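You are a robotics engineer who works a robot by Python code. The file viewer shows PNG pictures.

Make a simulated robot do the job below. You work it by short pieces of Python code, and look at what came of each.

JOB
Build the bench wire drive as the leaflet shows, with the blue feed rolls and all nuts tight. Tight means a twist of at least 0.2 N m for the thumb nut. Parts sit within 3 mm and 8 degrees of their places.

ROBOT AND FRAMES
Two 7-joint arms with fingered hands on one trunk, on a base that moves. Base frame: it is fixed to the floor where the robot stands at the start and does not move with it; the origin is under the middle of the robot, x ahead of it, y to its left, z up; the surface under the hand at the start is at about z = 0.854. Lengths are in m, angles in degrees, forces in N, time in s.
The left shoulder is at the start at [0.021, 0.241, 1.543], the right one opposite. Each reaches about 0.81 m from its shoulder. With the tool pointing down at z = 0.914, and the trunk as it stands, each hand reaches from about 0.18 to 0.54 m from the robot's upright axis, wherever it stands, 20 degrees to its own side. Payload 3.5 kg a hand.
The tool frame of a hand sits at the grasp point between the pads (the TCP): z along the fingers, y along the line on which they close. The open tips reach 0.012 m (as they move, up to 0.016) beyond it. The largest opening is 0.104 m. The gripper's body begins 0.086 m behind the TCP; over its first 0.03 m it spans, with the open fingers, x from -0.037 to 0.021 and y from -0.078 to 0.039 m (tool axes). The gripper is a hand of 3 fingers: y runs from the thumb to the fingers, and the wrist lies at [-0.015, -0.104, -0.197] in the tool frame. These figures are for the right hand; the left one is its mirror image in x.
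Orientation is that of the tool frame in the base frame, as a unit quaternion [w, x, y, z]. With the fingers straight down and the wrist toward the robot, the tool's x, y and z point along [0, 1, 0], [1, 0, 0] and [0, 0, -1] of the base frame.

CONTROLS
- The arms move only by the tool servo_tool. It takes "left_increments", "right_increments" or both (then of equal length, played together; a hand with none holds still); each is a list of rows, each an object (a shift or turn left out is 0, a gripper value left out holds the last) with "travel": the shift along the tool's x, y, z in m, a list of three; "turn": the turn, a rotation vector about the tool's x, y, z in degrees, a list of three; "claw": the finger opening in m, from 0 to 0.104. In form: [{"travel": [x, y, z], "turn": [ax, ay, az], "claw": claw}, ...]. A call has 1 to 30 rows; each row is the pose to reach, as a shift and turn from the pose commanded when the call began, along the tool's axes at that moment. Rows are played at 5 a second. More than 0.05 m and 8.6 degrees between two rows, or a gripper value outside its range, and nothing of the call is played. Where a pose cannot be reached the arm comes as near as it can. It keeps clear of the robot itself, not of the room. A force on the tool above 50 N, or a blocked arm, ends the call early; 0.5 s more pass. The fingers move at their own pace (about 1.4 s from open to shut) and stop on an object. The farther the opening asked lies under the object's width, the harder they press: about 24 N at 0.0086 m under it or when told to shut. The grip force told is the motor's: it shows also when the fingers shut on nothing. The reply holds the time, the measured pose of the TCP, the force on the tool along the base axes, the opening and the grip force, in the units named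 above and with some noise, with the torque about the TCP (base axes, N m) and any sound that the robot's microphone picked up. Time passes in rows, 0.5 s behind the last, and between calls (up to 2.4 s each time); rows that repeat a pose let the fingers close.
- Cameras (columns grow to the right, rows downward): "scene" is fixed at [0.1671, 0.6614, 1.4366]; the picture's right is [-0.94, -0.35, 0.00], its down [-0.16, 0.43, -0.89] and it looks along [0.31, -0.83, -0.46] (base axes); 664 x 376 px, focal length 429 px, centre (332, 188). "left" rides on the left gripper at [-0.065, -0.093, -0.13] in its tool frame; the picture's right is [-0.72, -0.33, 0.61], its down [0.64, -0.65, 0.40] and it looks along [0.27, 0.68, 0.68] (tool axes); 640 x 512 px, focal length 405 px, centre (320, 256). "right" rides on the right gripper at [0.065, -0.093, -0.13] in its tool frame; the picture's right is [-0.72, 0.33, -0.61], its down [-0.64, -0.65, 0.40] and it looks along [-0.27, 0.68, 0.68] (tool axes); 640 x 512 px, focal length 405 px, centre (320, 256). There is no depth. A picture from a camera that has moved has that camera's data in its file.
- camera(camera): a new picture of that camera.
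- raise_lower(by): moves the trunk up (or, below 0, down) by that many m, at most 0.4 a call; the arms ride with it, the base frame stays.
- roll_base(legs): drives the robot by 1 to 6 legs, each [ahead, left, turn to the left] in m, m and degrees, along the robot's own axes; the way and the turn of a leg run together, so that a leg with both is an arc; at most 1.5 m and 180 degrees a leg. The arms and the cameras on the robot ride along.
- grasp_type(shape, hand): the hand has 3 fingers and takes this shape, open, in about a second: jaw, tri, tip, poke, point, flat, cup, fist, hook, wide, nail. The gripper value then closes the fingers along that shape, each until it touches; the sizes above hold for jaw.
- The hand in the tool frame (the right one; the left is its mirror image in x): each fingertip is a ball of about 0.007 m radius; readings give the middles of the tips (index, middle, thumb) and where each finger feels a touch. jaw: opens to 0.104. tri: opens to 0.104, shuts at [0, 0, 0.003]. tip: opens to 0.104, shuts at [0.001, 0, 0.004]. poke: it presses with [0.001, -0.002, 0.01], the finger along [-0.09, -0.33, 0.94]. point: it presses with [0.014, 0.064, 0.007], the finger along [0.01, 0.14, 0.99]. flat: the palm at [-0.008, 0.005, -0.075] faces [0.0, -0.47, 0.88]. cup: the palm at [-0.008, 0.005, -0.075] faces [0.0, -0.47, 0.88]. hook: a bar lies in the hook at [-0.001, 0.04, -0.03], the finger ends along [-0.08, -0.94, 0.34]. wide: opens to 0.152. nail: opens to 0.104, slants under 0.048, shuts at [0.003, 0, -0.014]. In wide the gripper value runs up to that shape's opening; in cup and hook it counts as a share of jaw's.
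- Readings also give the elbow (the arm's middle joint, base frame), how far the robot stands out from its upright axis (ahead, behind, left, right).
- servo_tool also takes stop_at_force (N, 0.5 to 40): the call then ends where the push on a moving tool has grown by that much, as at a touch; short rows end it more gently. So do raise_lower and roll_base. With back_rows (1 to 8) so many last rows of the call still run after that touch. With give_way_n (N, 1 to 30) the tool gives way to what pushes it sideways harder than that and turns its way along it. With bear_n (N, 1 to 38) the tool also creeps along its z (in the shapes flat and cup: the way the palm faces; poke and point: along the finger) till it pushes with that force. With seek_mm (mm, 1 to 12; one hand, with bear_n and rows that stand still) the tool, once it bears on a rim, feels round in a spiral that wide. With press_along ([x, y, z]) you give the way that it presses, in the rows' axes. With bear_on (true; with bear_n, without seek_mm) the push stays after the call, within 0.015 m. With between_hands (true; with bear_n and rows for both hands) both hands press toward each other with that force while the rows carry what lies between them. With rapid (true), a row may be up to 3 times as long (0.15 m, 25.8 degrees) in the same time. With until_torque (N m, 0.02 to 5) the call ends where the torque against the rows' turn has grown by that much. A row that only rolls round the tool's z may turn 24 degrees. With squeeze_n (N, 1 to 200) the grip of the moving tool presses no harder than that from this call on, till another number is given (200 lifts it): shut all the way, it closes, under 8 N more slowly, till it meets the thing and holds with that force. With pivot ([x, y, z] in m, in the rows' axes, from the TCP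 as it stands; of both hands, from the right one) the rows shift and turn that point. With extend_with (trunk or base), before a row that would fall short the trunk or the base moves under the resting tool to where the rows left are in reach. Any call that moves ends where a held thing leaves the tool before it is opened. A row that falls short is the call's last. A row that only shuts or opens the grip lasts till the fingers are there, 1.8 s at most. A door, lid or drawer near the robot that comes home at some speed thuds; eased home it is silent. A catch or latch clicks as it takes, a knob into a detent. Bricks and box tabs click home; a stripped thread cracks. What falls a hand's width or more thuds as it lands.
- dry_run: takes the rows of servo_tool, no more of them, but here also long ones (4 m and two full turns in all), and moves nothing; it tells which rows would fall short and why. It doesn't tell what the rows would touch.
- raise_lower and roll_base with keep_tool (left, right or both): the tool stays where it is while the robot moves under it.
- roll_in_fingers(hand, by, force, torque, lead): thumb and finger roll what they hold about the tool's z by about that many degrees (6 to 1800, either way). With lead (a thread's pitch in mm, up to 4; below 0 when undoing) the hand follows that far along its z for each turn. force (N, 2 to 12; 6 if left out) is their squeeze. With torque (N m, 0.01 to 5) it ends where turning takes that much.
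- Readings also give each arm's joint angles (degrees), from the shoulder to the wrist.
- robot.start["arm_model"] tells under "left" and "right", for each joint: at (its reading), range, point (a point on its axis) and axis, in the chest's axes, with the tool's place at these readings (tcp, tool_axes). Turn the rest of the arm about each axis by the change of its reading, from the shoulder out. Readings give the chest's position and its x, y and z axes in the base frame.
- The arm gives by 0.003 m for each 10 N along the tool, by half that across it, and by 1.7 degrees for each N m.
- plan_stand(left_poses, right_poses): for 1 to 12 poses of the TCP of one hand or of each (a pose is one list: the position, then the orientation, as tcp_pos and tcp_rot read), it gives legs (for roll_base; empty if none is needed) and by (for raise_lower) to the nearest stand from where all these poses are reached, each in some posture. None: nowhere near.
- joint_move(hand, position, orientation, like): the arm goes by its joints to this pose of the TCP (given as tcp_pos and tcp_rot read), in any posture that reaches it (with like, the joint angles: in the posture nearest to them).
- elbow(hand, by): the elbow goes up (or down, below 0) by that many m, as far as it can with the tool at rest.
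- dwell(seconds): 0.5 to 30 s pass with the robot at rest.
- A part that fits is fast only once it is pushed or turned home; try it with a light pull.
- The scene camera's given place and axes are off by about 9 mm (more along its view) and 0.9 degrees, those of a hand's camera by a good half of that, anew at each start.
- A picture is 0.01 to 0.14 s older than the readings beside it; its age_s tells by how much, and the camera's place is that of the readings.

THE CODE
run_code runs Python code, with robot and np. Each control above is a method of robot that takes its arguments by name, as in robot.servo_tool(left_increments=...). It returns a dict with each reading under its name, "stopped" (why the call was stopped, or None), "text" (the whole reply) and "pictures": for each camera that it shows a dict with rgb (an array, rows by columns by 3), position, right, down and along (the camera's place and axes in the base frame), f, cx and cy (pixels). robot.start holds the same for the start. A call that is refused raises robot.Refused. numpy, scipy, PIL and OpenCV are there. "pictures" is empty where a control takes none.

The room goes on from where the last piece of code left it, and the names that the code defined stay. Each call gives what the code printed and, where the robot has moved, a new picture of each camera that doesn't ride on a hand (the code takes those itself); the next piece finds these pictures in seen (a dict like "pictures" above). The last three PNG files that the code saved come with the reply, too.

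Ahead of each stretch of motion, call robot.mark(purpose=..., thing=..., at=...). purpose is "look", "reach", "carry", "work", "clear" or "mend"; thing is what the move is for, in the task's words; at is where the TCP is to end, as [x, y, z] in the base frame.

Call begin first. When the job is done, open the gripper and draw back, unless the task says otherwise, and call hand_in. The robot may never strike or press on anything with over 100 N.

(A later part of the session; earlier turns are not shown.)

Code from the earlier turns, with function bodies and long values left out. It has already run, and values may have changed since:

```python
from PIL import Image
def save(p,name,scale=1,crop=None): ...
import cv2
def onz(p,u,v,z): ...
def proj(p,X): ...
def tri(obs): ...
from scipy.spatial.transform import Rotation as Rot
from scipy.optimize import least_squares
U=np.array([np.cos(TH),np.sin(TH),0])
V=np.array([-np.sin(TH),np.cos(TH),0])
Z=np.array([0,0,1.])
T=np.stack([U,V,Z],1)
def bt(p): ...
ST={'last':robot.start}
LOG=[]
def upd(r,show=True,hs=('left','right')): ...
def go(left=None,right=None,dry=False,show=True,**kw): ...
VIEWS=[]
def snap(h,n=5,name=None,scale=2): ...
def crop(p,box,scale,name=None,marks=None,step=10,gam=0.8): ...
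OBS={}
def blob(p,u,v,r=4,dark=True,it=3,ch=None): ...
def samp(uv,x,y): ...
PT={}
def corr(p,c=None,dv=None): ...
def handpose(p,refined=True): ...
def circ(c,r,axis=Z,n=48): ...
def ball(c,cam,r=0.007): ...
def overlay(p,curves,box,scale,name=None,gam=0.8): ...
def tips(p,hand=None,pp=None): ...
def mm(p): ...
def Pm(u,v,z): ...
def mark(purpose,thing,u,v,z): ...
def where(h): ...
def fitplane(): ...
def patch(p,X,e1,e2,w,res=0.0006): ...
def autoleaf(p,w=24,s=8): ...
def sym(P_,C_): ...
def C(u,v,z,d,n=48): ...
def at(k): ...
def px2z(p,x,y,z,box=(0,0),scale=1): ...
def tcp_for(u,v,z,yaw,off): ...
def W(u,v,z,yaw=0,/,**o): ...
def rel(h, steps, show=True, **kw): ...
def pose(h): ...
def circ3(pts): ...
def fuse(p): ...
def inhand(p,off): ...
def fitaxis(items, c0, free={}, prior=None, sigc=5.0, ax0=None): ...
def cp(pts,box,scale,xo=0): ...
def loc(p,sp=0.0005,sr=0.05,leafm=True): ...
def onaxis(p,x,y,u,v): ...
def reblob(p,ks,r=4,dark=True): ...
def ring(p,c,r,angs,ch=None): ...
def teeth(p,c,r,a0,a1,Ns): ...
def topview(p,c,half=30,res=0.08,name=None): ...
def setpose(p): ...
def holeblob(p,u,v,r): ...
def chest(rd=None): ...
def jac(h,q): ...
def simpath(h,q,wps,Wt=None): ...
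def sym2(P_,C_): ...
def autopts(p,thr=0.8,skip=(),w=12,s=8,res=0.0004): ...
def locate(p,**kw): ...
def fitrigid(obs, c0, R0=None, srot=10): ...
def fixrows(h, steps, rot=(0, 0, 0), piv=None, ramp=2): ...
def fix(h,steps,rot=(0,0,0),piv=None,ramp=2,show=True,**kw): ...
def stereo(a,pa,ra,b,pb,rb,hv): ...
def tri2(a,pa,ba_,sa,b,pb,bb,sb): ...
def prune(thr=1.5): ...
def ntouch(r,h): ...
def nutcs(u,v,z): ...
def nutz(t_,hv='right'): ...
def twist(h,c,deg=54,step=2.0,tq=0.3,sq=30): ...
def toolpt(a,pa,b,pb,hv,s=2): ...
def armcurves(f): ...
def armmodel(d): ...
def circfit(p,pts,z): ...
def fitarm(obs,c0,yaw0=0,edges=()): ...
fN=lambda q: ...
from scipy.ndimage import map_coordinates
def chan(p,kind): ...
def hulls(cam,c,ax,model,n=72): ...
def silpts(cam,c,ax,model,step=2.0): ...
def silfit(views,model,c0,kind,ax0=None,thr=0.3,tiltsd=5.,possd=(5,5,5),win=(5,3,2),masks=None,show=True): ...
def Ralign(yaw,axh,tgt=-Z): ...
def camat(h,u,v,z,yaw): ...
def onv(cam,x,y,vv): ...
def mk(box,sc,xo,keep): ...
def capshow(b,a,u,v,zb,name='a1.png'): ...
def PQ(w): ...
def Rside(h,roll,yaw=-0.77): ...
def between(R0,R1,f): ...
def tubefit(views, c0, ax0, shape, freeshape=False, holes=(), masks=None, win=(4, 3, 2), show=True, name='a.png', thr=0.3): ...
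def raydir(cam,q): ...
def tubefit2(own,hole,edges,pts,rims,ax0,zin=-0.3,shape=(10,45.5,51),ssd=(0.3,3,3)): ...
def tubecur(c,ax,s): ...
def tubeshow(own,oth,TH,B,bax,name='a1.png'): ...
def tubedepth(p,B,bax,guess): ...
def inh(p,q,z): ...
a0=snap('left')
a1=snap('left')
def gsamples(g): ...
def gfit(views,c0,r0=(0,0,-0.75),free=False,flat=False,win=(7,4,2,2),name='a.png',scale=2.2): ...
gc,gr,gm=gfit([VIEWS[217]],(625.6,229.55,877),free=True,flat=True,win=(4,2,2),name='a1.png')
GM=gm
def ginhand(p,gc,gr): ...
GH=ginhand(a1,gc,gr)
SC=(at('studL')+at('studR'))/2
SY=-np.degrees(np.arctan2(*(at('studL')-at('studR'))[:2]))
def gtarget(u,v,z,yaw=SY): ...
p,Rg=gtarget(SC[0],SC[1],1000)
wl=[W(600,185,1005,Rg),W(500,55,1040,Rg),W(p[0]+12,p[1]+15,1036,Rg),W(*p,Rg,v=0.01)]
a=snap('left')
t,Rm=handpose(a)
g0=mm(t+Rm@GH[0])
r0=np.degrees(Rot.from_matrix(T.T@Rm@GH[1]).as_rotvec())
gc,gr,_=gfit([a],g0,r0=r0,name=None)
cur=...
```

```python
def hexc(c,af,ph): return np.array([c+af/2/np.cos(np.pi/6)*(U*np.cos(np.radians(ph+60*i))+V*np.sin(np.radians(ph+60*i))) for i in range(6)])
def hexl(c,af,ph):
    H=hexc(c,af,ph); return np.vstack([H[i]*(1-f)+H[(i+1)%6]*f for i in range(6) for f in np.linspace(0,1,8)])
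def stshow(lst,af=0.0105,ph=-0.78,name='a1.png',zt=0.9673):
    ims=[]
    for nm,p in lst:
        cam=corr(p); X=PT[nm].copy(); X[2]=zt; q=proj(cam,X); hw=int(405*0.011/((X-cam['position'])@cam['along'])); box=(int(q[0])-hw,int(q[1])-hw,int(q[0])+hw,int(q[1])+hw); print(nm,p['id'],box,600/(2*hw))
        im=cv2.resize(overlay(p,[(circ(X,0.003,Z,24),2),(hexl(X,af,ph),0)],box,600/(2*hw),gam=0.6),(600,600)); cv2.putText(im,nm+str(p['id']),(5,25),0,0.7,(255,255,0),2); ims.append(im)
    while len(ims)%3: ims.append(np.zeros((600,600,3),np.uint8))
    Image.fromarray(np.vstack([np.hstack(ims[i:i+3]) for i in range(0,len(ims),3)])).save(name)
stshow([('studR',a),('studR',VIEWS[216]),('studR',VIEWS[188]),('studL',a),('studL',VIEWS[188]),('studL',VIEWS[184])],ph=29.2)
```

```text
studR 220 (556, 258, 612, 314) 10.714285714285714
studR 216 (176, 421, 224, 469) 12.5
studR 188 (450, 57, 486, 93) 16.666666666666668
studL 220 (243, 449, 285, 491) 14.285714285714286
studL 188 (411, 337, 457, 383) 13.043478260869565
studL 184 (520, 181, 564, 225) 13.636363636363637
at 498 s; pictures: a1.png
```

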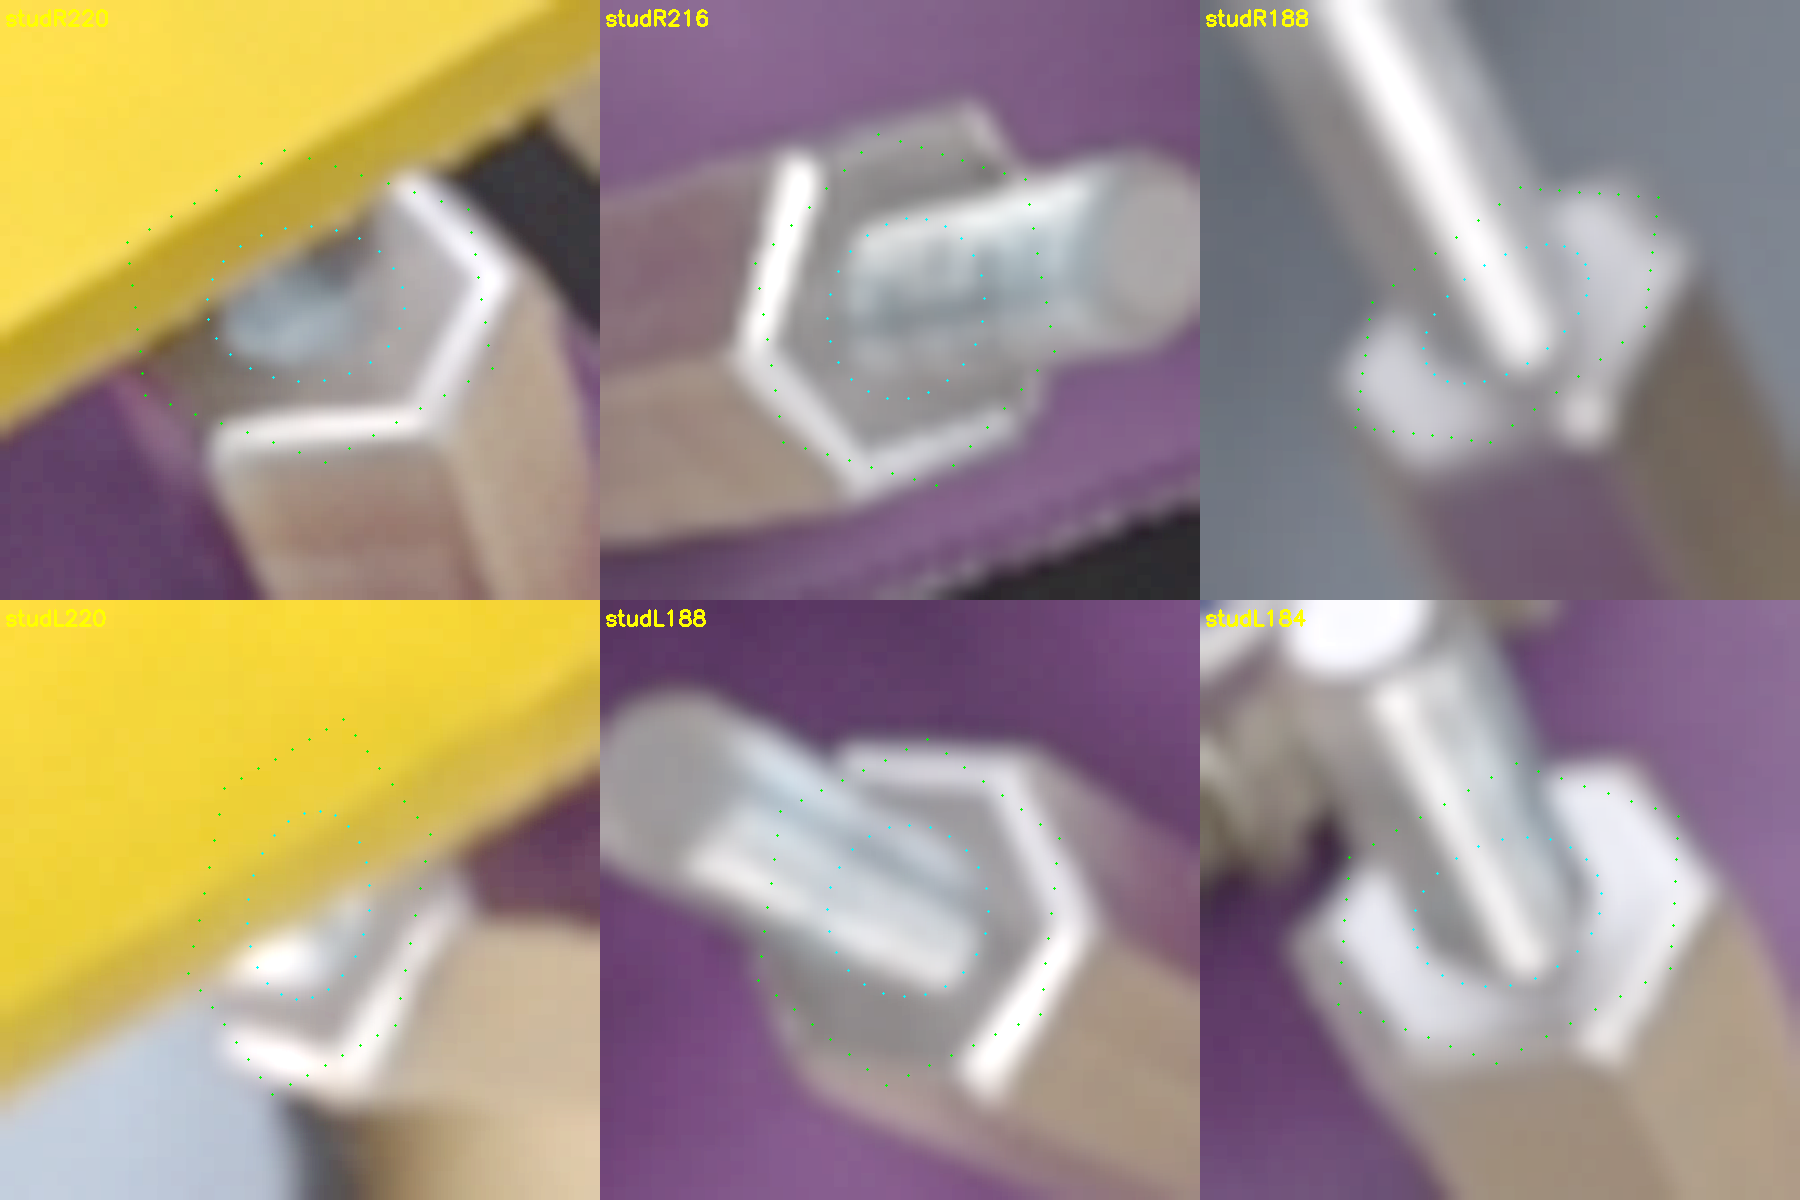

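```python
D={('studR',216):([(800,170),(755,355),(862,475),(1015,420),(972,112)],(176,421),12.5,600,0),
   ('studR',188):([(1582,418),(1680,255),(1425,462),(1355,378)],(450,57),16.667,1200,0),
   ('studL',188):([(1015,770),(1080,922),(980,1080),(845,762)],(411,337),13.043,600,600),
   ('studL',184):([(1600,1045),(1700,888),(1625,778)],(520,181),13.636,1200,600),
   ('studR',220):([(405,185),(500,275),(425,418),(228,438)],(556,258),10.714,0,0),
   ('studL',220):([(352,1080),(455,905),(228,1050)],(243,449),14.286,0,600)}
def hexcentre(p,nm,pts,zt,rad=None):
    X=np.array([bt(onz(corr(p),*q,zt/1000))[:2]*1000 for q in pts]); c0=at(nm)[:2]; an=np.round((np.degrees(np.arctan2(*(X-c0).T[::-1]))+0.78)/60)*60-0.78
    E=np.c_[np.cos(np.radians(an)),np.sin(np.radians(an))]
    if rad is None:
        A=np.vstack([np.c_[np.ones(len(X)),np.zeros(len(X)),E[:,0]],np.c_[np.zeros(len(X)),np.ones(len(X)),E[:,1]]]); s=np.linalg.lstsq(A,np.r_[X[:,0],X[:,1]],rcond=None)[0]; return s
    return (X-rad*E).mean(0)
for zt in (966.5,967,967.5):
    print(zt)
    for (nm,vid),(pts,bx,sc,xo,yo) in D.items():
        P_=cp([(x,y-yo) for x,y in pts],bx,sc,xo); s=hexcentre(VIEWS[vid],nm,P_,zt); print('  ',nm,vid,(s[:2]-at(nm)[:2]).round(2),s[2].round(2),(hexcentre(VIEWS[vid],nm,P_,zt,6.3)-at(nm)[:2]).round(2))
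```

```text
966.5
   studR 216 [0.68 0.33] 6.21 [0.7  0.33]
   studR 188 [-0.03 -0.28] 6.09 [-0.03 -0.37]
   studL 188 [ 0.18 -0.07] 6.17 [ 0.23 -0.04]
   studL 184 [-0.  -0.2] 6.09 [ 0.14 -0.21]
   studR 220 [ 0.11 -0.39] 5.53 [ 0.4  -0.22]
   studL 220 [ 0.75 -0.16] 6.61 [ 0.54 -0.16]
967
   studR 216 [0.46 0.35] 6.19 [0.48 0.35]
   studR 188 [-0.26  0.29] 6.08 [-0.26  0.19]
   studL 188 [-0.06  0.02] 6.15 [-0.    0.05]
   studL 184 [-0.12  0.1 ] 6.07 [0.03 0.09]
   studR 220 [-0.09 -0.31] 5.51 [ 0.21 -0.15]
   studL 220 [ 0.54 -0.59] 6.59 [ 0.35 -0.58]
967.5
   studR 216 [0.24 0.38] 6.18 [0.27 0.38]
   studR 188 [-0.49  0.86] 6.06 [-0.49  0.76]
   studL 188 [-0.29  0.11] 6.13 [-0.23  0.14]
   studL 184 [-0.24  0.39] 6.05 [-0.08  0.39]
   studR 220 [-0.29 -0.24] 5.5 [ 0.02 -0.07]
   studL 220 [ 0.34 -1.01] 6.57 [ 0.16 -1.01]
at 498 s; pictures: none, as the robot has not moved
```

```python
LM={'gx1':((1500,832),922.3),'gx2':((808,1200),922.3),'gx3':((1060,1008),930),'gx4':((1190,895),928),'gx5':((1052,455),956),'gx6':((1130,430),956),'gx7':((1215,416),922.3),'gx8':((962,284),885),'gx9':((1318,182),860),'gx10':((400,1065),868),'gx11':((1445,188),866),'gx12':((1015,990),930),'gx13':((940,1218),857)}
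for k,((x,y),z) in LM.items():
    PT[k]=onz(corr(a),x/2.5,y/2.5,z/1000); OBS[(a['id'],k)]=(x/2.5,y/2.5,0.3)
SKG=('bL1','bL2','bL3','bL4','studL','bR1','bR2','bR3','bR4','scr3','studR','nL','nR','oh1','oh2','pivL','pivR')
SL=np.array([366.35,13.5]); SR=np.array([363.7,-158.2]); SC2=(SL+SR)/2; SY2=-np.degrees(np.arctan2(*(SL-SR))); print(SC2,SY2)
dl=np.r_[SC2-gc[:2],-7.0]; rot=np.array([0,0,SY2])-gr; print(dl,rot)
r=fix('left',[tuple(dl*0.5),tuple(dl),tuple(dl)],rot=tuple(rot),piv=tuple(gc),stop_at_force=3)
def gcheck(name=None):
    global a,gc,gr,GH
    a=snap('left'); locate(a,skip=SKG)
    t,Rm=handpose(a); g0=mm(t+Rm@GH[0]); r0=np.degrees(Rot.from_matrix(T.T@Rm@GH[1]).as_rotvec()); print('pred',g0,r0.round(2))
    gc,gr,_=gfit([a],g0,r0=r0,name=name); GH=ginhand(a,gc,gr)
    Rg_=Rot.from_rotvec(np.radians(gr)).as_matrix(); print('err L',(gc+Rg_@[0,85.8,-4])[:2]-SL,'R',(gc+Rg_@[0,-85.8,-4])[:2]-SR)
GH=ginhand(a,gc,gr); gcheck('a1.png')
```

```text
[365.025 -72.35 ] -0.884226916520222
[-0.8995  1.1647 -7.    ] [ 0.3016 -0.5751 -0.8963]
t 499.2 stopped: None
  left [ 0.3798 -0.071   1.0092] yaw 3.8 z [ 0.016 -0.02  -1.   ] F [-0.2  0.2 -1.1] M [0.02, -0.01, 0.0] open 0.0046 grip 19.6 q [48.6, -0.2, -77.7, 103.4, 8.1, -106.3, 83.2] elb [0.256 0.215 1.135]
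  extra {'left_touch': [[-0.0093, 0.006, 0.0055], [0.0082, 0.0065, 0.0039], [0.0003, -0.0078, 0.0028]], "left joints allow a turn about the tool's z of": [200.0, -80.0], 'stops so far': 1}
view 221 left
leaf matches 221 35
loc 221 45 [ 0.11 -0.17  0.79] [-0.046  0.035 -0.06 ] rms 0.19 [('gx1', [0.1, -0.2]), ('gx2', [0.1, 0.1]), ('gx3', [-0.2, -0.2]), ('gx4', [0.1, 0.8]), ('gx6', [-0.2, 0.1]), ('gx8', [-0.2, -0.3]), ('gx9', [0.3, 0.1]), ('gx10', [0.1, -0.4]), ('gx11', [0.0, 0.0]), ('gx13', [0.3, 1.2])]
pred [365.  -71.1 993.6] [ 0.2   0.06 -0.47]
c [364.89 -71.11 993.7 ] rot [ 0.23  0.23 -0.49] sd [0.06 0.07 0.12 0.1  0.16 0.05] n 115 med 0.22 holeL [365.62  14.67 994.04] holeR [ 364.16 -156.89  993.36] 
err L [-0.7474  1.1999] R [0.447  1.3075]
at 499 s; pictures: scene, a1.png
```

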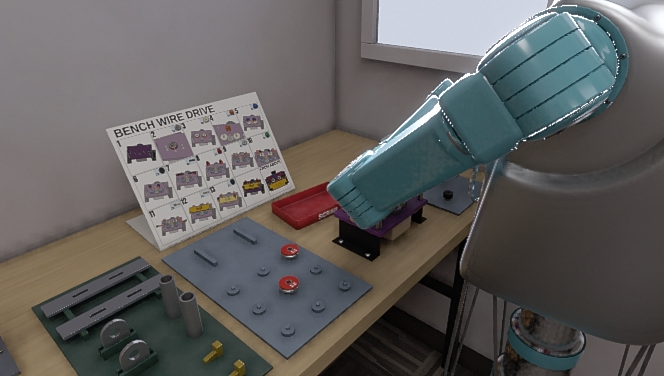

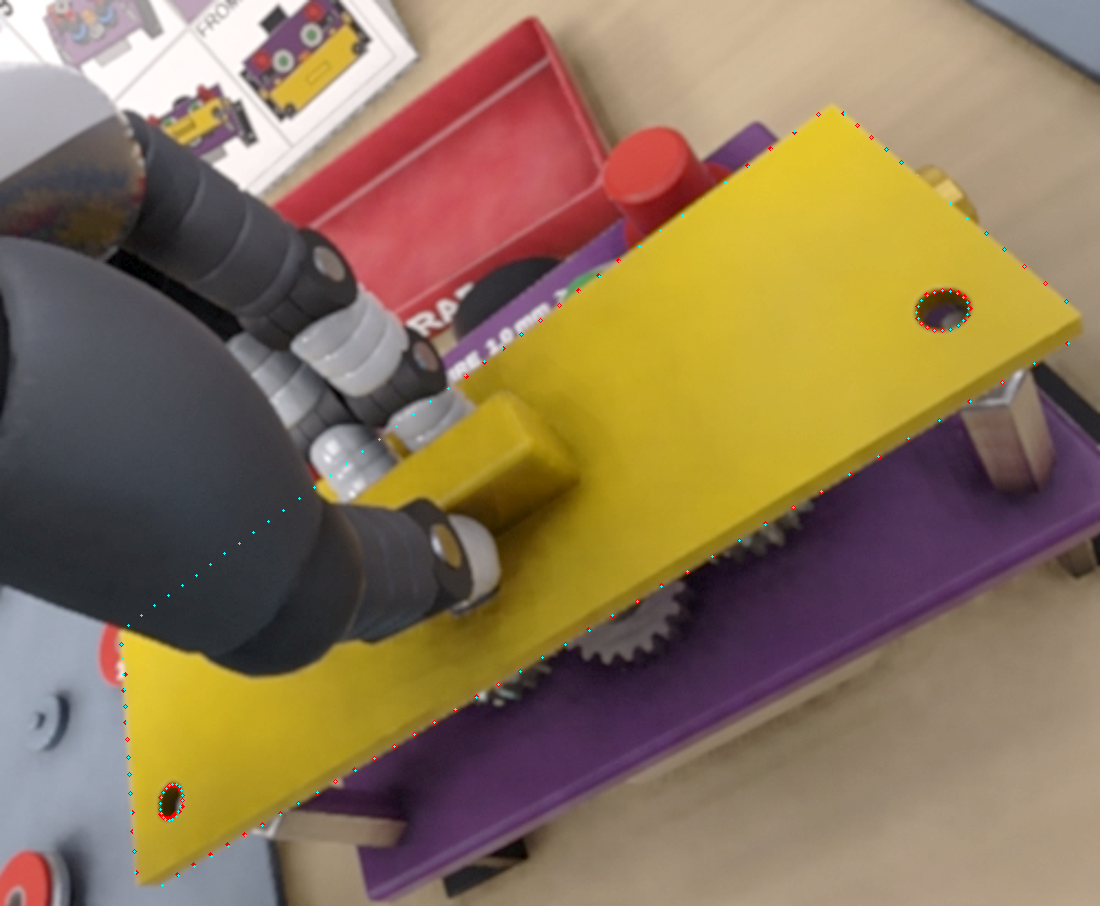

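```python
dl=np.r_[SC2-gc[:2],-1.5]; rot=np.array([0,0,SY2])-gr; rot[:2]*=0.7; print(dl,rot)
r=fix('left',[tuple(dl),tuple(dl)],rot=tuple(rot),piv=tuple(gc),ramp=1,stop_at_force=3)
gcheck()
Image.fromarray(np.hstack([overlay(a,[(circ(Pm(*SR,986.7),0.003,Z,24),0)],(540,215,600,275),12,gam=0.6),overlay(a,[(circ(Pm(*SL,986.7),0.003,Z,24),0)],(195,440,255,500),12,gam=0.6)])).save('a1.png')
```

```text
[ 0.134  -1.2376 -1.5   ] [-0.1603 -0.1625 -0.3987]
t 499.8 stopped: None
  left [ 0.381  -0.0724  1.0071] yaw 3.0 z [ 0.022 -0.029 -0.999] F [ 0.7  0.3 -0.8] M [0.01, 0.01, -0.01] open 0.0046 grip 20.2 q [48.5, 0.0, -78.0, 103.5, 7.8, -105.3, 83.1] elb [0.258 0.213 1.136]
  extra {'left_touch': [[-0.0088, 0.0065, 0.0043], [0.0085, 0.0066, 0.0039], [0.0001, -0.008, 0.0036]], "left joints allow a turn about the tool's z of": [190.0, -80.0], 'stops so far': 1}
view 222 left
leaf matches 222 35
loc 222 46 [ 0.61  0.46 -0.24] [-0.071  0.041  0.016] rms 0.22 [('redA', [0.5, -0.5]), ('gx1', [0.5, 0.1]), ('gx2', [-0.1, 0.1]), ('gx3', [-0.3, -0.3]), ('gx4', [-0.3, -0.3]), ('gx6', [0.0, 0.0]), ('gx8', [0.1, -0.1]), ('gx9', [0.4, -0.1]), ('gx10', [0.0, -0.4]), ('gx11', [-0.2, 0.1]), ('gx13', [0.3, 1.6])]
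pred [364.9 -73.1 992. ] [-0.12 -0.11 -1.27]
c [364.89 -73.01 992.05] rot [-0.14 -0.03 -1.27] sd [0.07 0.08 0.15 0.11 0.17 0.07] n 121 med 0.27 holeL [366.79  12.75 991.83] holeR [ 362.99 -158.78  992.27] 
err L [ 0.443  -0.7456] R [-0.7061 -0.603 ]
at 500 s; pictures: scene, a1.png
```

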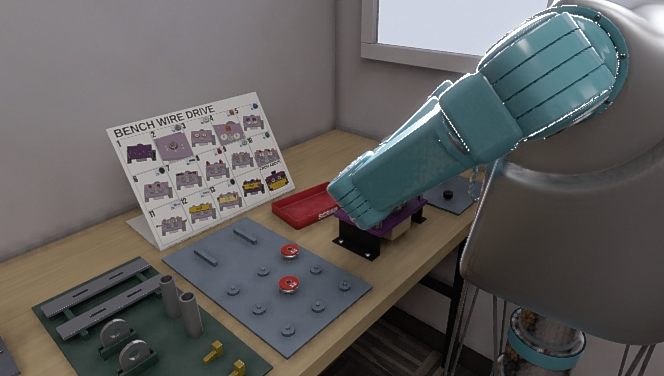

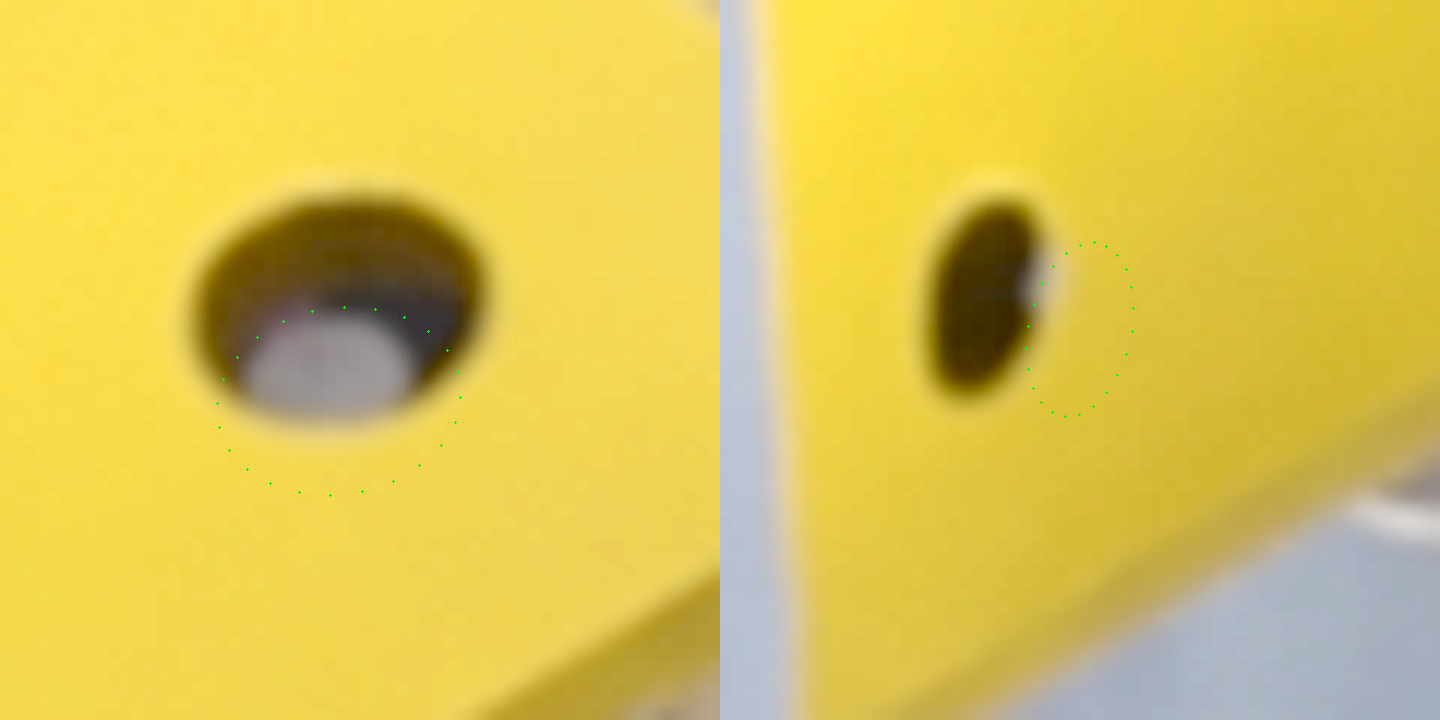

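```python
st=[(0.1,0.6,-k) for k in (0.7,2,3.5,5,8,12,16,19,21,22.5,24)]
r=fix('left',st,rot=(0,0,0.28),piv=tuple(gc),ramp=1,stop_at_force=3)
gcheck('a1.png')
```

```text
t 502.3 stopped: stopped in row 10 (left hand): the force on the tool changed by as much as was asked; the commanded pose now lies on the row's line, as far along as the tool got
  left [ 0.3806 -0.0709  0.9888] yaw 3.5 z [ 0.019 -0.026 -0.999] F [-0.2 -0.1  0. ] M [0.0, -0.02, -0.01] open 0.0046 grip 19.6 q [46.8, 0.5, -79.1, 101.5, 6.1, -102.7, 83.9] elb [0.249 0.215 1.126]
  extra {'left_touch': [[-0.009, 0.0061, 0.0043], [0.0094, 0.0069, 0.0032], [-0.0004, -0.0082, 0.0035]], "left joints allow a turn about the tool's z of": [190.0, -20.0], 'stops so far': 1, 'stopped in row 10 (left hand)': "the force on the tool changed by as much as was asked; the commanded pose now lies on the row's line, as far along as the tool got"}
view 223 left
leaf matches 223 32
loc 223 40 [1.35 0.52 0.25] [ 0.018 -0.011 -0.089] rms 0.16 [('redA', [-0.1, -0.1]), ('gx1', [-0.1, 0.1]), ('gx2', [0.3, -0.0]), ('gx3', [0.7, 0.4]), ('gx6', [0.3, 0.2]), ('gx8', [-0.4, -0.6]), ('gx9', [0.2, -0.2]), ('gx11', [-0.4, -0.1])]
pred [364.9 -72.2 973.1] [-0.21  0.01 -0.78]
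c [364.66 -72.24 973.56] rot [-0.19  0.48 -0.68] sd [0.08 0.09 0.15 0.11 0.15 0.06] n 102 med 0.19 holeL [365.68  13.54 973.27] holeR [ 363.63 -158.01  973.85] 
err L [-0.7064  0.0427] R [-0.0993  0.1558]
at 502 s; pictures: scene, a1.png
```

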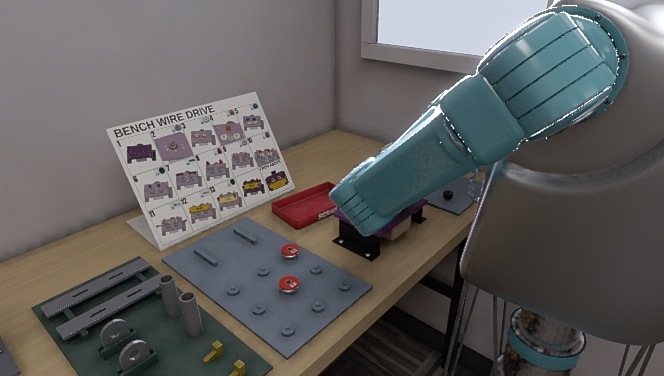

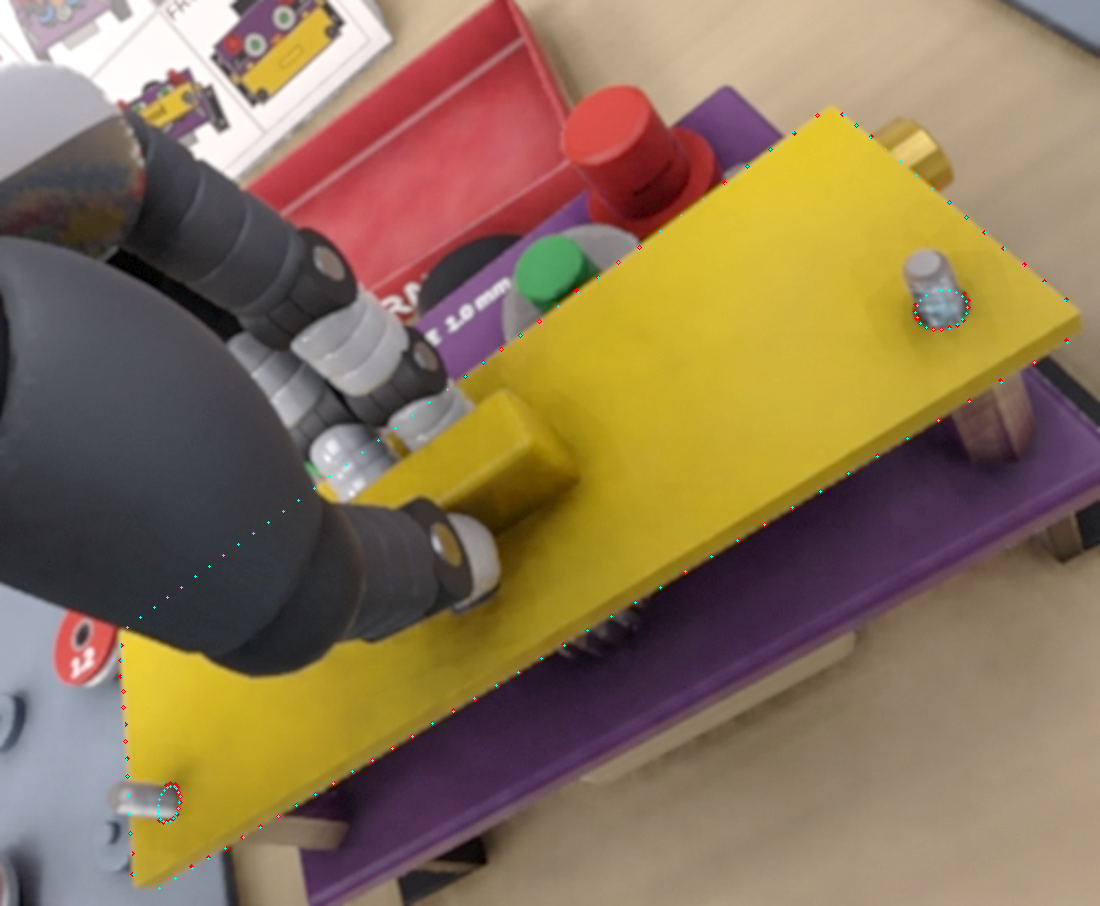

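```python
r=rel('left',[(0,0,-1.5),(0,0,-3),(0,0,-3)])
gcheck()
for lp in ((500,150,1005,-95),(470,150,1020,-90),(460,150,1020,-100),(450,150,1015,-105),(440,160,1020,-95)):
    cm=camat('left',*lp); o=simpath('left',ST['last']['left_joint angles'],[W(400,0,1040,-40),W(*lp)])
    print(lp,mm(cm['position']),[proj(cm,Pm(*x)).round(0).tolist() for x in ((363.6,-158,1010),(363.6,-158,973),(366,14,1010),(366,14,973),(437,-37,956))],o[-1][0],o[-1][1])
```

```text
t 503.1 stopped: None
  left [ 0.3809 -0.0709  0.9884] yaw 3.5 z [ 0.023 -0.031 -0.999] F [0.  0.8 4.8] M [0.03, 0.08, -0.01] open 0.0047 grip 19.9 q [46.7, 0.5, -79.1, 101.4, 6.0, -102.6, 83.9] elb [0.249 0.215 1.126]
  extra {'left_touch': [[-0.0091, 0.0057, 0.0052], [0.0094, 0.0072, 0.0032], [0.0, -0.0081, 0.0037]], "left joints allow a turn about the tool's z of": [190.0, -20.0], 'stops so far': 1}
view 224 left
leaf matches 224 32
loc 224 41 [1.47 0.5  0.39] [-0.04  -0.034 -0.009] rms 0.18 [('redA', [-0.2, -0.0]), ('gx1', [-0.0, -0.0]), ('gx2', [0.1, -0.1]), ('gx3', [1.0, 0.5]), ('gx6', [0.4, 0.2]), ('gx8', [-0.4, -0.4]), ('gx9', [0.3, -0.0]), ('gx10', [-0.0, -0.4]), ('gx11', [-0.3, -0.0])]
pred [365.  -72.2 973. ] [-0.27  0.39 -0.69]
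c [364.88 -72.25 973.26] rot [-0.11  1.32 -0.64] sd [0.07 0.08 0.14 0.1  0.14 0.06] n 100 med 0.18 holeL [365.83  13.52 973.09] holeR [ 363.92 -158.03  973.44] 
err L [-0.6089  0.0328] R [0.1267 0.1438]
(500, 150, 1005, -95) [ 443.1  247.8 1134.6] [[290.0, -26.0], [316.0, 9.0], [387.0, 9.0], [416.0, 56.0], [324.0, 128.0]] [ 65.6  33.  -69.6  70.1 101.7 -70.8 -68.6] [ 277.6  383.1 1228.7]
(470, 150, 1020, -90) [ 404.8  242.5 1149.6] [[302.0, -7.0], [328.0, 26.0], [386.0, 58.0], [414.0, 99.0], [325.0, 153.0]] [ 64.3  40.4 -69.9  85.   98.9 -66.  -56. ] [ 256.8  415.9 1232.3]
(460, 150, 1020, -100) [ 411.9  252.4 1149.6] [[250.0, 47.0], [277.0, 74.0], [334.0, 93.0], [365.0, 128.0], [288.0, 189.0]] [ 65.1  38.7 -70.4  82.5 102.4 -71.5 -65.9] [ 262.7  408.7 1233.3]
(450, 150, 1015, -105) [ 411.   256.2 1144.6] [[220.0, 73.0], [248.0, 99.0], [302.0, 112.0], [336.0, 146.0], [264.0, 209.0]] [ 65.   38.5 -71.2  82.5 103.5 -73.3 -70.3] [ 263.1  407.5 1232.1]
(440, 160, 1020, -95) [ 383.1  257.8 1149.6] [[254.0, 40.0], [281.0, 68.0], [324.0, 101.0], [356.0, 136.0], [282.0, 187.0]] [ 63.3  44.6 -70.7  91.3 100.7 -66.8 -58.8] [ 242.9  433.5 1234.9]
at 503 s; pictures: scene
```

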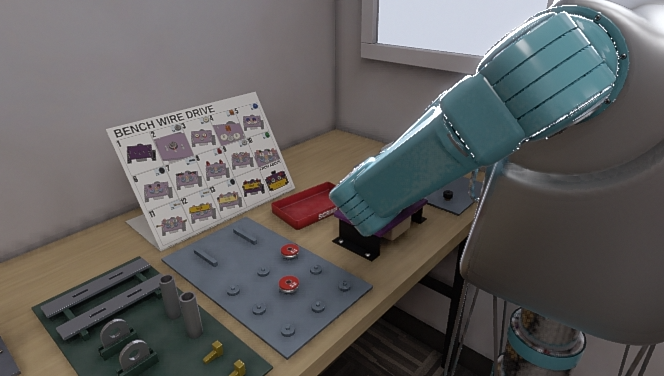

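```python
mark('clear','yellow guard',400,30,1028)
r=rel('left',[(0,0,2.3),(0,0,2.3,0.02),(0,0,2.3,0.02),(0,0,12),(0,0,30)],show=False)
r=upd(robot.grasp_type(shape='tip',hand='right'),show=False)
mark('reach','thumb nut',359.2,-306,878)
wl=[W(388,-30,1035,-28),W(400,30,1028,-65)]
wr=[W(359.2,-306,915,-15,claw=0.044,n=7),W(359.2,-306,900,-15,n=3)]
r=go(left=wl,right=wr)
a=snap('left'); b=snap('right')
SKN=('bL1','bL2','bL3','bL4','studL','bR1','bR2','bR3','bR4','studR','nL','nR')+tuple(LM)
locate(a,skip=SKN)
save(a,'a1.png',1.6)
q=proj(corr(b),Pm(359.2,-306,881.2)); print(q)
Image.fromarray(overlay(b,nutcs(359.2,-306,881.2),(int(q[0])-70,int(q[1])-90,int(q[0])+70,int(q[1])+60),6,gam=0.5)).save('a2.png')
```

```text
t 509.0 stopped: None
  left [0.4    0.0299 1.0271] yaw -65.0 z [-0.001 -0.003 -1.   ] F [ 0.5 -0.   0.6] M [-0.02, 0.02, 0.01] open 0.0189 grip 0.0 q [59.3, 33.8, -72.8, 112.3, 58.9, -60.8, 8.1] elb [0.258 0.391 1.199]
  right [ 0.3605 -0.3065  0.8996] yaw -15.0 z [-0.001 -0.001 -1.   ] F [-1.1  0.  -0.1] M [-0.02, -0.03, -0.05] open 0.0446 grip 0.0 q [-13.1, 32.9, -10.1, 122.4, 3.7, -69.4, 42.9] elb [-0.006 -0.4    1.082]
  extra {"left joints allow a turn about the tool's z of": [180.0, -80.0], "right joints allow a turn about the tool's z of": [90.0, -240.0], 'stops so far': 1}
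view 225 left
view 226 right
leaf matches 225 14
loc 225 17 [-0.13 -0.43  0.04] [ 0.014 -0.04   0.05 ] rms 0.10 [('pivR', [0.1, 0.3]), ('scr3', [0.0, -0.1]), ('scr4', [0.1, -0.1])]
[275.5721 353.8675]
at 509 s; pictures: scene, a1.png, a2.png
```

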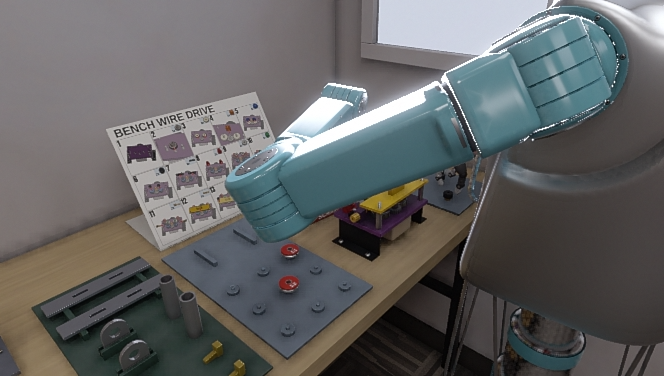

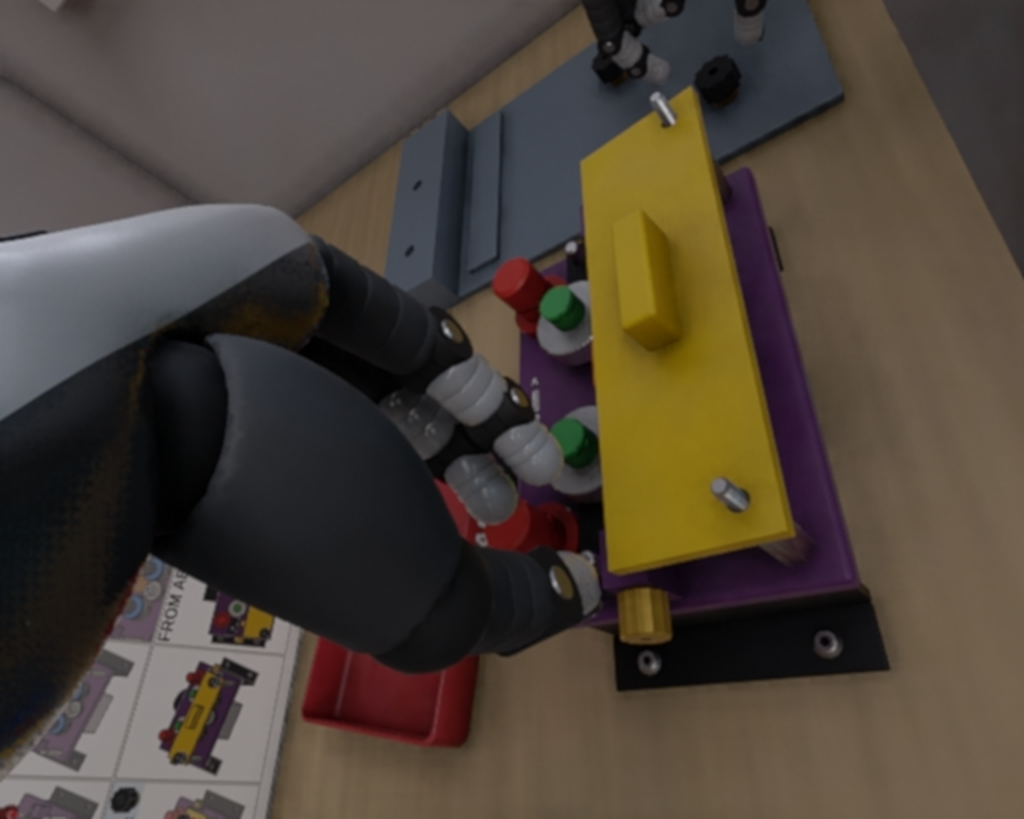

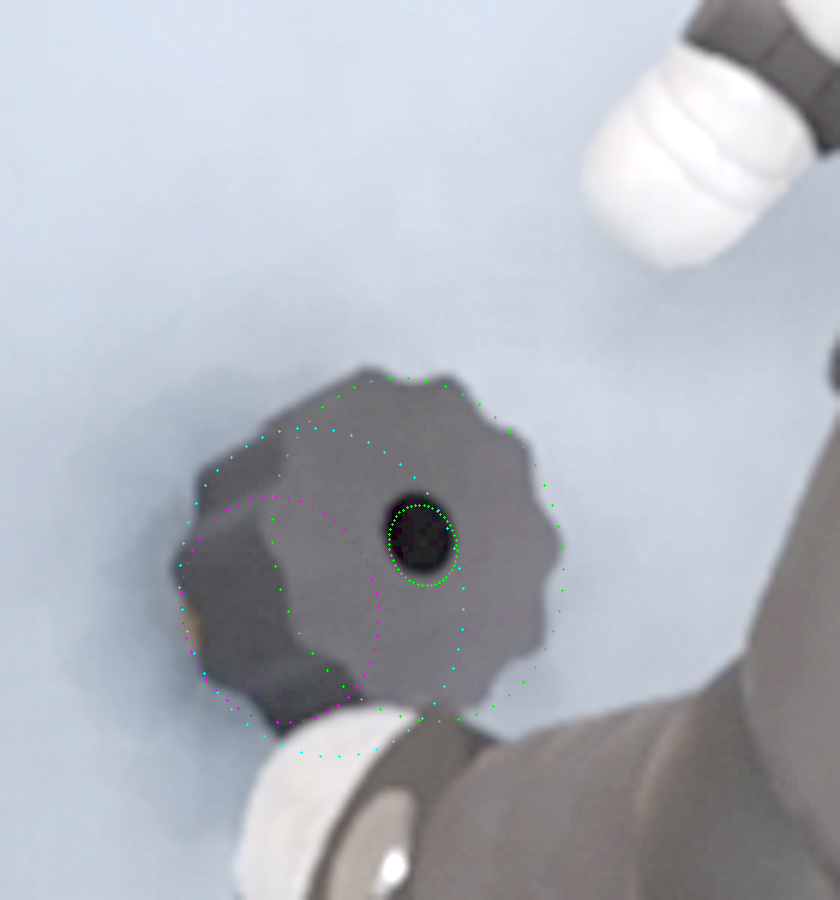

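```python
hx=blob(b,205+419/6,263+533/6,r=10); X=onz(corr(b),*hx,0.8812); t,Rm=handpose(b); print(hx,mm(X),mm(t),(Rm.T@(X-t)*1000).round(2),ST['last']['right_fingertips'])
print('index ball',inh(b,cp([(675,180)],(205,263),6)[0],3.5))
for l in LOG:
    if l.get('right_shape')=='tip' and l.get('right_touch') and l['right_finger_force']>5 and l['clock']<260: print(l['clock'],mm(np.array(l['right_tcp_pos'])),l['right_opening'],l['right_finger_force'],l['right_touch'],l['stopped'])
```

```text
(np.float64(274.7921956266216), np.float64(352.0084287116941)) [ 359.9 -305.4  881.2] [ 360.  -305.4  899.7] [-0.05 -0.17 18.47] [[0.0007, 0.029, 0.0045], [-0.0089, -0.0038, -0.0472], [0.0004, -0.0289, 0.0029]]
index ball [-0.18 29.83  3.5 ]
122.1 [ 420.1 -291.   879.4] 0.0195 8.0 [[0.0014, 0.0134, 0.004], None, [-0.0007, -0.0129, 0.0018]] None
125.3 [ 397.8 -107.6  982.7] 0.0203 8.6 [[0.0014, 0.0129, 0.0041], None, [-0.0008, -0.0118, 0.0037]] None
128.0 [ 395.2 -107.9  965.5] 0.0195 8.1 [[0.0011, 0.0131, 0.0032], None, [-0.0007, -0.0133, 0.0032]] stopped in row 10 (right hand): the force on the tool changed by as much as was asked; the commanded pose now lies on the row's line, as far along as the tool got
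206.8 [ 393.4 -107.4  961.4] 0.0189 24.1 [[0.0017, 0.0117, 0.0038], None, [-0.0024, -0.0123, 0.002]] None
207.3 [ 394.  -107.5  961.2] 0.0189 24.2 [[0.0011, 0.012, 0.0035], None, [-0.0035, -0.0122, 0.0019]] None
209.6 [ 394.2 -108.   961.5] 0.0187 24.3 [[0.0004, 0.0125, 0.0038], None, [0.0003, -0.0116, 0.0023]] stopped in row 6 (right hand): the torque grew by the amount asked; the commanded pose is now the measured one
218.4 [ 476.2 -313.6  878.9] 0.0213 7.9 [[-0.0006, 0.0108, 0.0049], None, [0.0014, -0.0157, 0.0036]] None
225.0 [396.9 -35.5 965.5] 0.0213 5.5 [[-0.0003, 0.0117, 0.0044], None, [0.0008, -0.0147, 0.0029]] stopped in row 10 (right hand): the force on the tool changed by as much as was asked; the commanded pose now lies on the row's line, as far along as the tool got
at 509 s; pictures: none, as the robot has not moved
```

```python
d=bt(Rm@np.array([-0.3,-0.2,0]))
r=rel('right',[(d[0],d[1],-8),(d[0],d[1],-16),(d[0],d[1],-21.4),(d[0],d[1],-21.4,0.0),(d[0],d[1],-21.4,0.0),(d[0],d[1],-21.4,0.0)],squeeze_n=8)
b0=snap('right')
mark('carry','thumb nut',363.7,-158.1,999)
if r['right_opening']>0.012: r=rel('right',[(0,0,5),(0,0,15),(0,0,35)])
b1=snap('right'); a=snap('left'); locate(a,skip=SKN)
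t,Rm=handpose(b1); q=proj(corr(a),t+Z*0.003)
Image.fromarray(np.hstack([crop(p,(235,280,355,400),5,gam=0.5) for p in (b0,b1)]+[crop(a,(int(q[0])-30,int(q[1])-25,int(q[0])+30,int(q[1])+35),10,gam=0.5)])).save('a1.png'); print(q)
```

```text
t 512.3 stopped: None
  right [ 0.3611 -0.3065  0.8791] yaw -15.0 z [-0.001 -0.001 -1.   ] F [-0.4 -1.  -0.2] M [0.0, -0.01, 0.01] open 0.0208 grip 8.3 q [-13.4, 31.7, -11.0, 118.6, 2.0, -65.5, 43.1] elb [-0.008 -0.393  1.083]
  extra {'left_mean force': [0.01, -0.02, -0.27], 'right_mean force': [0.09, -0.03, 0.03], 'right_touch': [[0.0005, 0.0145, 0.0041], None, [-0.0013, -0.0115, 0.0026]], "right joints allow a turn about the tool's z of": [80.0, -240.0], 'stops so far': 1}
view 227 right
t 513.4 stopped: None
  right [ 0.3604 -0.3076  0.9148] yaw -15.0 z [-0.001 -0.001 -1.   ] F [-0.  -0.8  0.1] M [0.0, -0.05, -0.01] open 0.0219 grip 8.0 q [-12.9, 33.4, -9.1, 125.0, 4.8, -72.0, 42.4] elb [-0.004 -0.405  1.086]
  extra {'right_touch': [[0.0017, 0.013, 0.0035], None, [-0.0009, -0.0132, 0.0027]], "right joints allow a turn about the tool's z of": [90.0, -240.0], 'stops so far': 1}
view 228 right
view 229 left
leaf matches 229 14
loc 229 17 [-0.13 -0.36  0.09] [ 0.018 -0.034  0.045] rms 0.10 [('pivR', [0.1, 0.2]), ('scr3', [0.0, -0.1]), ('scr4', [-0.0, 0.0])]
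[431.2446  15.4232]
at 513 s; pictures: scene, a1.png
```

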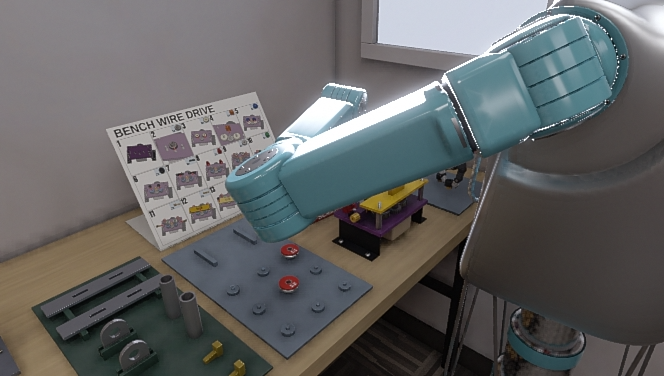

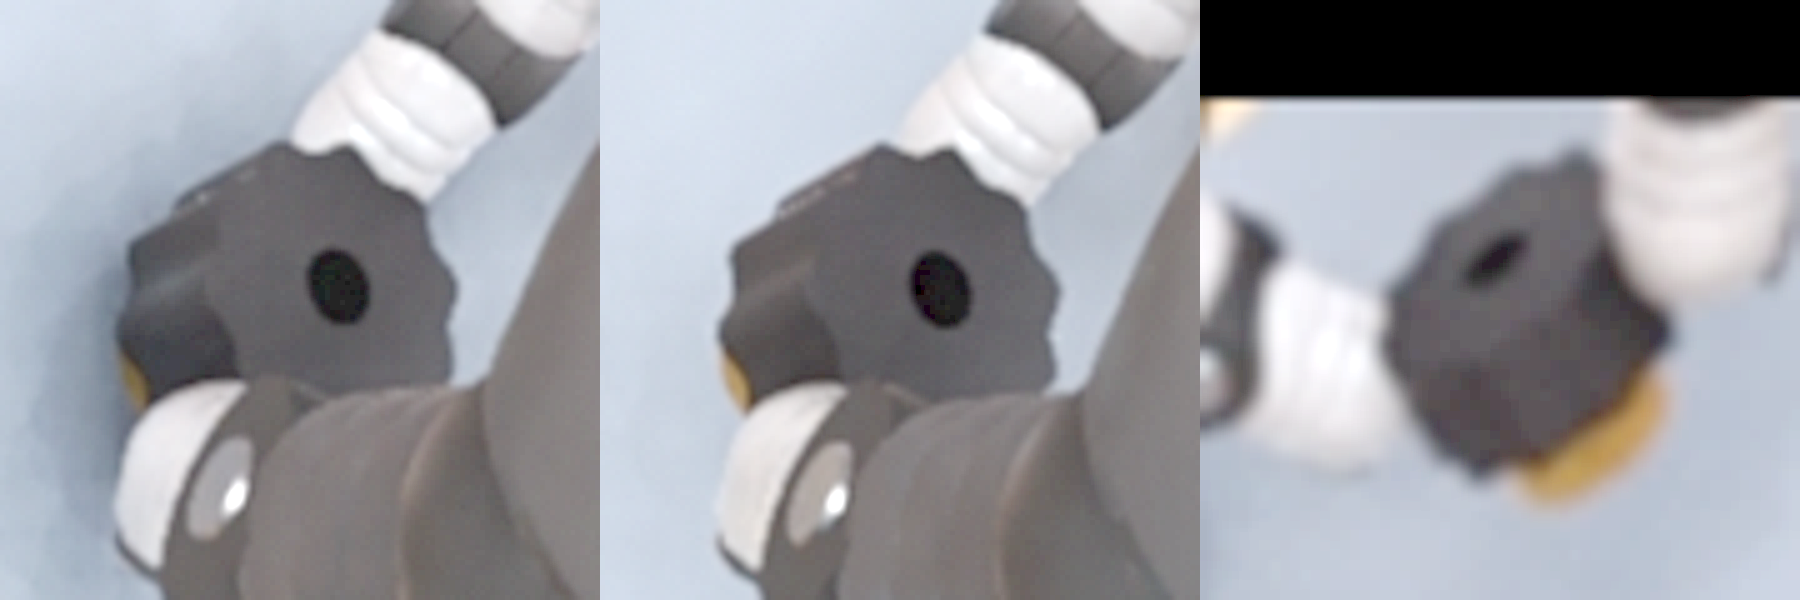

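```python
hx=blob(b0,235+338/5,280+287/5,r=11); X=onz(corr(b0),*hx,0.8812); t,Rm=handpose(b0); off=(Rm.T@(X-t)*1000); print(off)
hx1=blob(b1,235+340/5,280+289/5,r=11); off=inh(b1,hx1,off[2]); print(off)
p=tcp_for(363.7,-158.1,1012,35,off); print(p)
wr=[W(360,-295,985,-12),W(362,-235,1025,8),W(p[0],p[1]-8,1026,33),W(*p,35,v=0.008)]
for o in simpath('right',ST['last']['right_joint angles'],wr): print(o[0].tolist(),o[1].tolist())
go(right=wr,dry=True)
```

```text
[-0.0585  1.0424 -2.263 ]
[-0.29  0.92 -2.26]
[ 362.8 -158.4 1009.7]
[-7.6, 36.7, -6.9, 135.9, 12.5, -85.6, 40.6] [22.8, -417.1, 1093.1]
[2.6, 38.9, -13.3, 140.1, 24.3, -89.0, 30.4] [66.0, -423.7, 1099.3]
[12.3, 37.4, -23.3, 135.9, 35.6, -84.6, 14.4] [105.7, -413.5, 1099.7]
[11.4, 36.7, -25.2, 133.8, 34.4, -81.6, 12.1] [101.7, -409.8, 1096.0]
12 every row is in reach
right fingertips at the last pose, as now bent (base frame): [[0.302, -0.271, 1.005], [0.283, -0.285, 1.067], [0.267, -0.28, 1.006]]
at 513 s; pictures: scene
```

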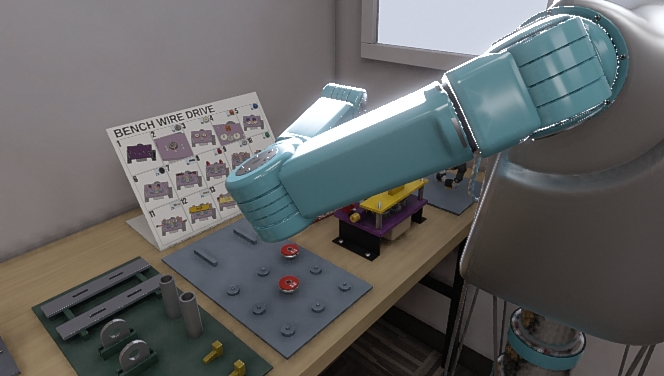

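```python
r=go(right=wr); print(r['stands out'])
a=snap('left'); b=snap('right')
locate(a,skip=SKN); locate(b,skip=SKN)
def darkhole(p,X,r=9):
    q=proj(corr(p),X); g_=cv2.GaussianBlur(p['rgb'].astype(np.float32).max(2),(0,0),1.5); x,y=q.astype(int); w=g_[y-7:y+8,x-7:x+8]; j,i=np.unravel_index(w.argmin(),w.shape); return blob(p,x-7+i+.5,y-7+j+.5,r)
def nutcheck(a,b,off,S_,name='a1.png'):
    t,Rm=handpose(b); X0=t+Rm@(np.array(off)/1000); ha=darkhole(a,X0,5); hb=darkhole(b,X0,11)
    X,e=tri([(corr(a),*ha),(corr(b),*hb)]); print('pred',mm(X0),'nut top',mm(X),e,'in hand',(Rm.T@(X-t)*1000).round(2)); u,v,z=mm(X)
    ims=[];BX=[]
    for p in (a,b):
        cam=corr(p); Y=X-Z*0.018; q=proj(cam,Y); hw=int(405*0.028/((Y-cam['position'])@cam['along'])); box=(int(q[0])-hw,int(q[1])-hw,int(q[0])+hw,int(q[1])+hw); BX.append(box)
        ims.append(cv2.resize(overlay(p,nutcs(u,v,z)+[(C(*S_,986.7,6),1),(C(*S_,973,6),1)],box,900/(2*hw),gam=.5),(900,900)))
    Image.fromarray(np.hstack(ims)).save(name); print(BX); return mm(X),BX
SR=np.array([363.7,-158.0]); SL=np.array([366.0,13.8])
nt,BX=nutcheck(a,b,off,SR)
```

```text
t 516.1 stopped: None
  right [ 0.3629 -0.1589  1.0098] yaw 35.0 z [ 0.004 -0.001 -1.   ] F [-0.2  0.8  0.1] M [0.01, 0.0, 0.0] open 0.0222 grip 8.1 q [11.4, 37.5, -25.9, 133.7, 34.4, -80.8, 12.5] elb [ 0.101 -0.415  1.098]
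  extra {'right_touch': [[0.0013, 0.0133, 0.0034], None, [-0.0014, -0.0137, 0.0028]], "right joints allow a turn about the tool's z of": [80.0, -220.0], 'stops so far': 1}
[0.439, 0.24, 0.452, 0.487]
view 230 left
view 231 right
leaf matches 230 14
loc 230 17 [-0.12 -0.25  0.68] [ 0.018 -0.011  0.083] rms 0.11 [('pivR', [0.1, 0.2]), ('scr3', [-0.1, -0.1]), ('scr4', [0.0, 0.0])]
leaf matches 231 57
loc 231 58 [-0.45  0.71 -0.2 ] [-0.026 -0.083  0.004] rms 0.11 [('redA', [0.1, -0.1])]
pred [ 363.3 -159.5 1011.5] nut top [ 362.8 -159.3 1012.1] [array([-0.1, -0. ]), array([-0.1,  0. ])] in hand [ 0.19  0.59 -2.89]
[(362, 7, 448, 93), (216, 285, 342, 411)]
at 516 s; pictures: scene, a1.png
```

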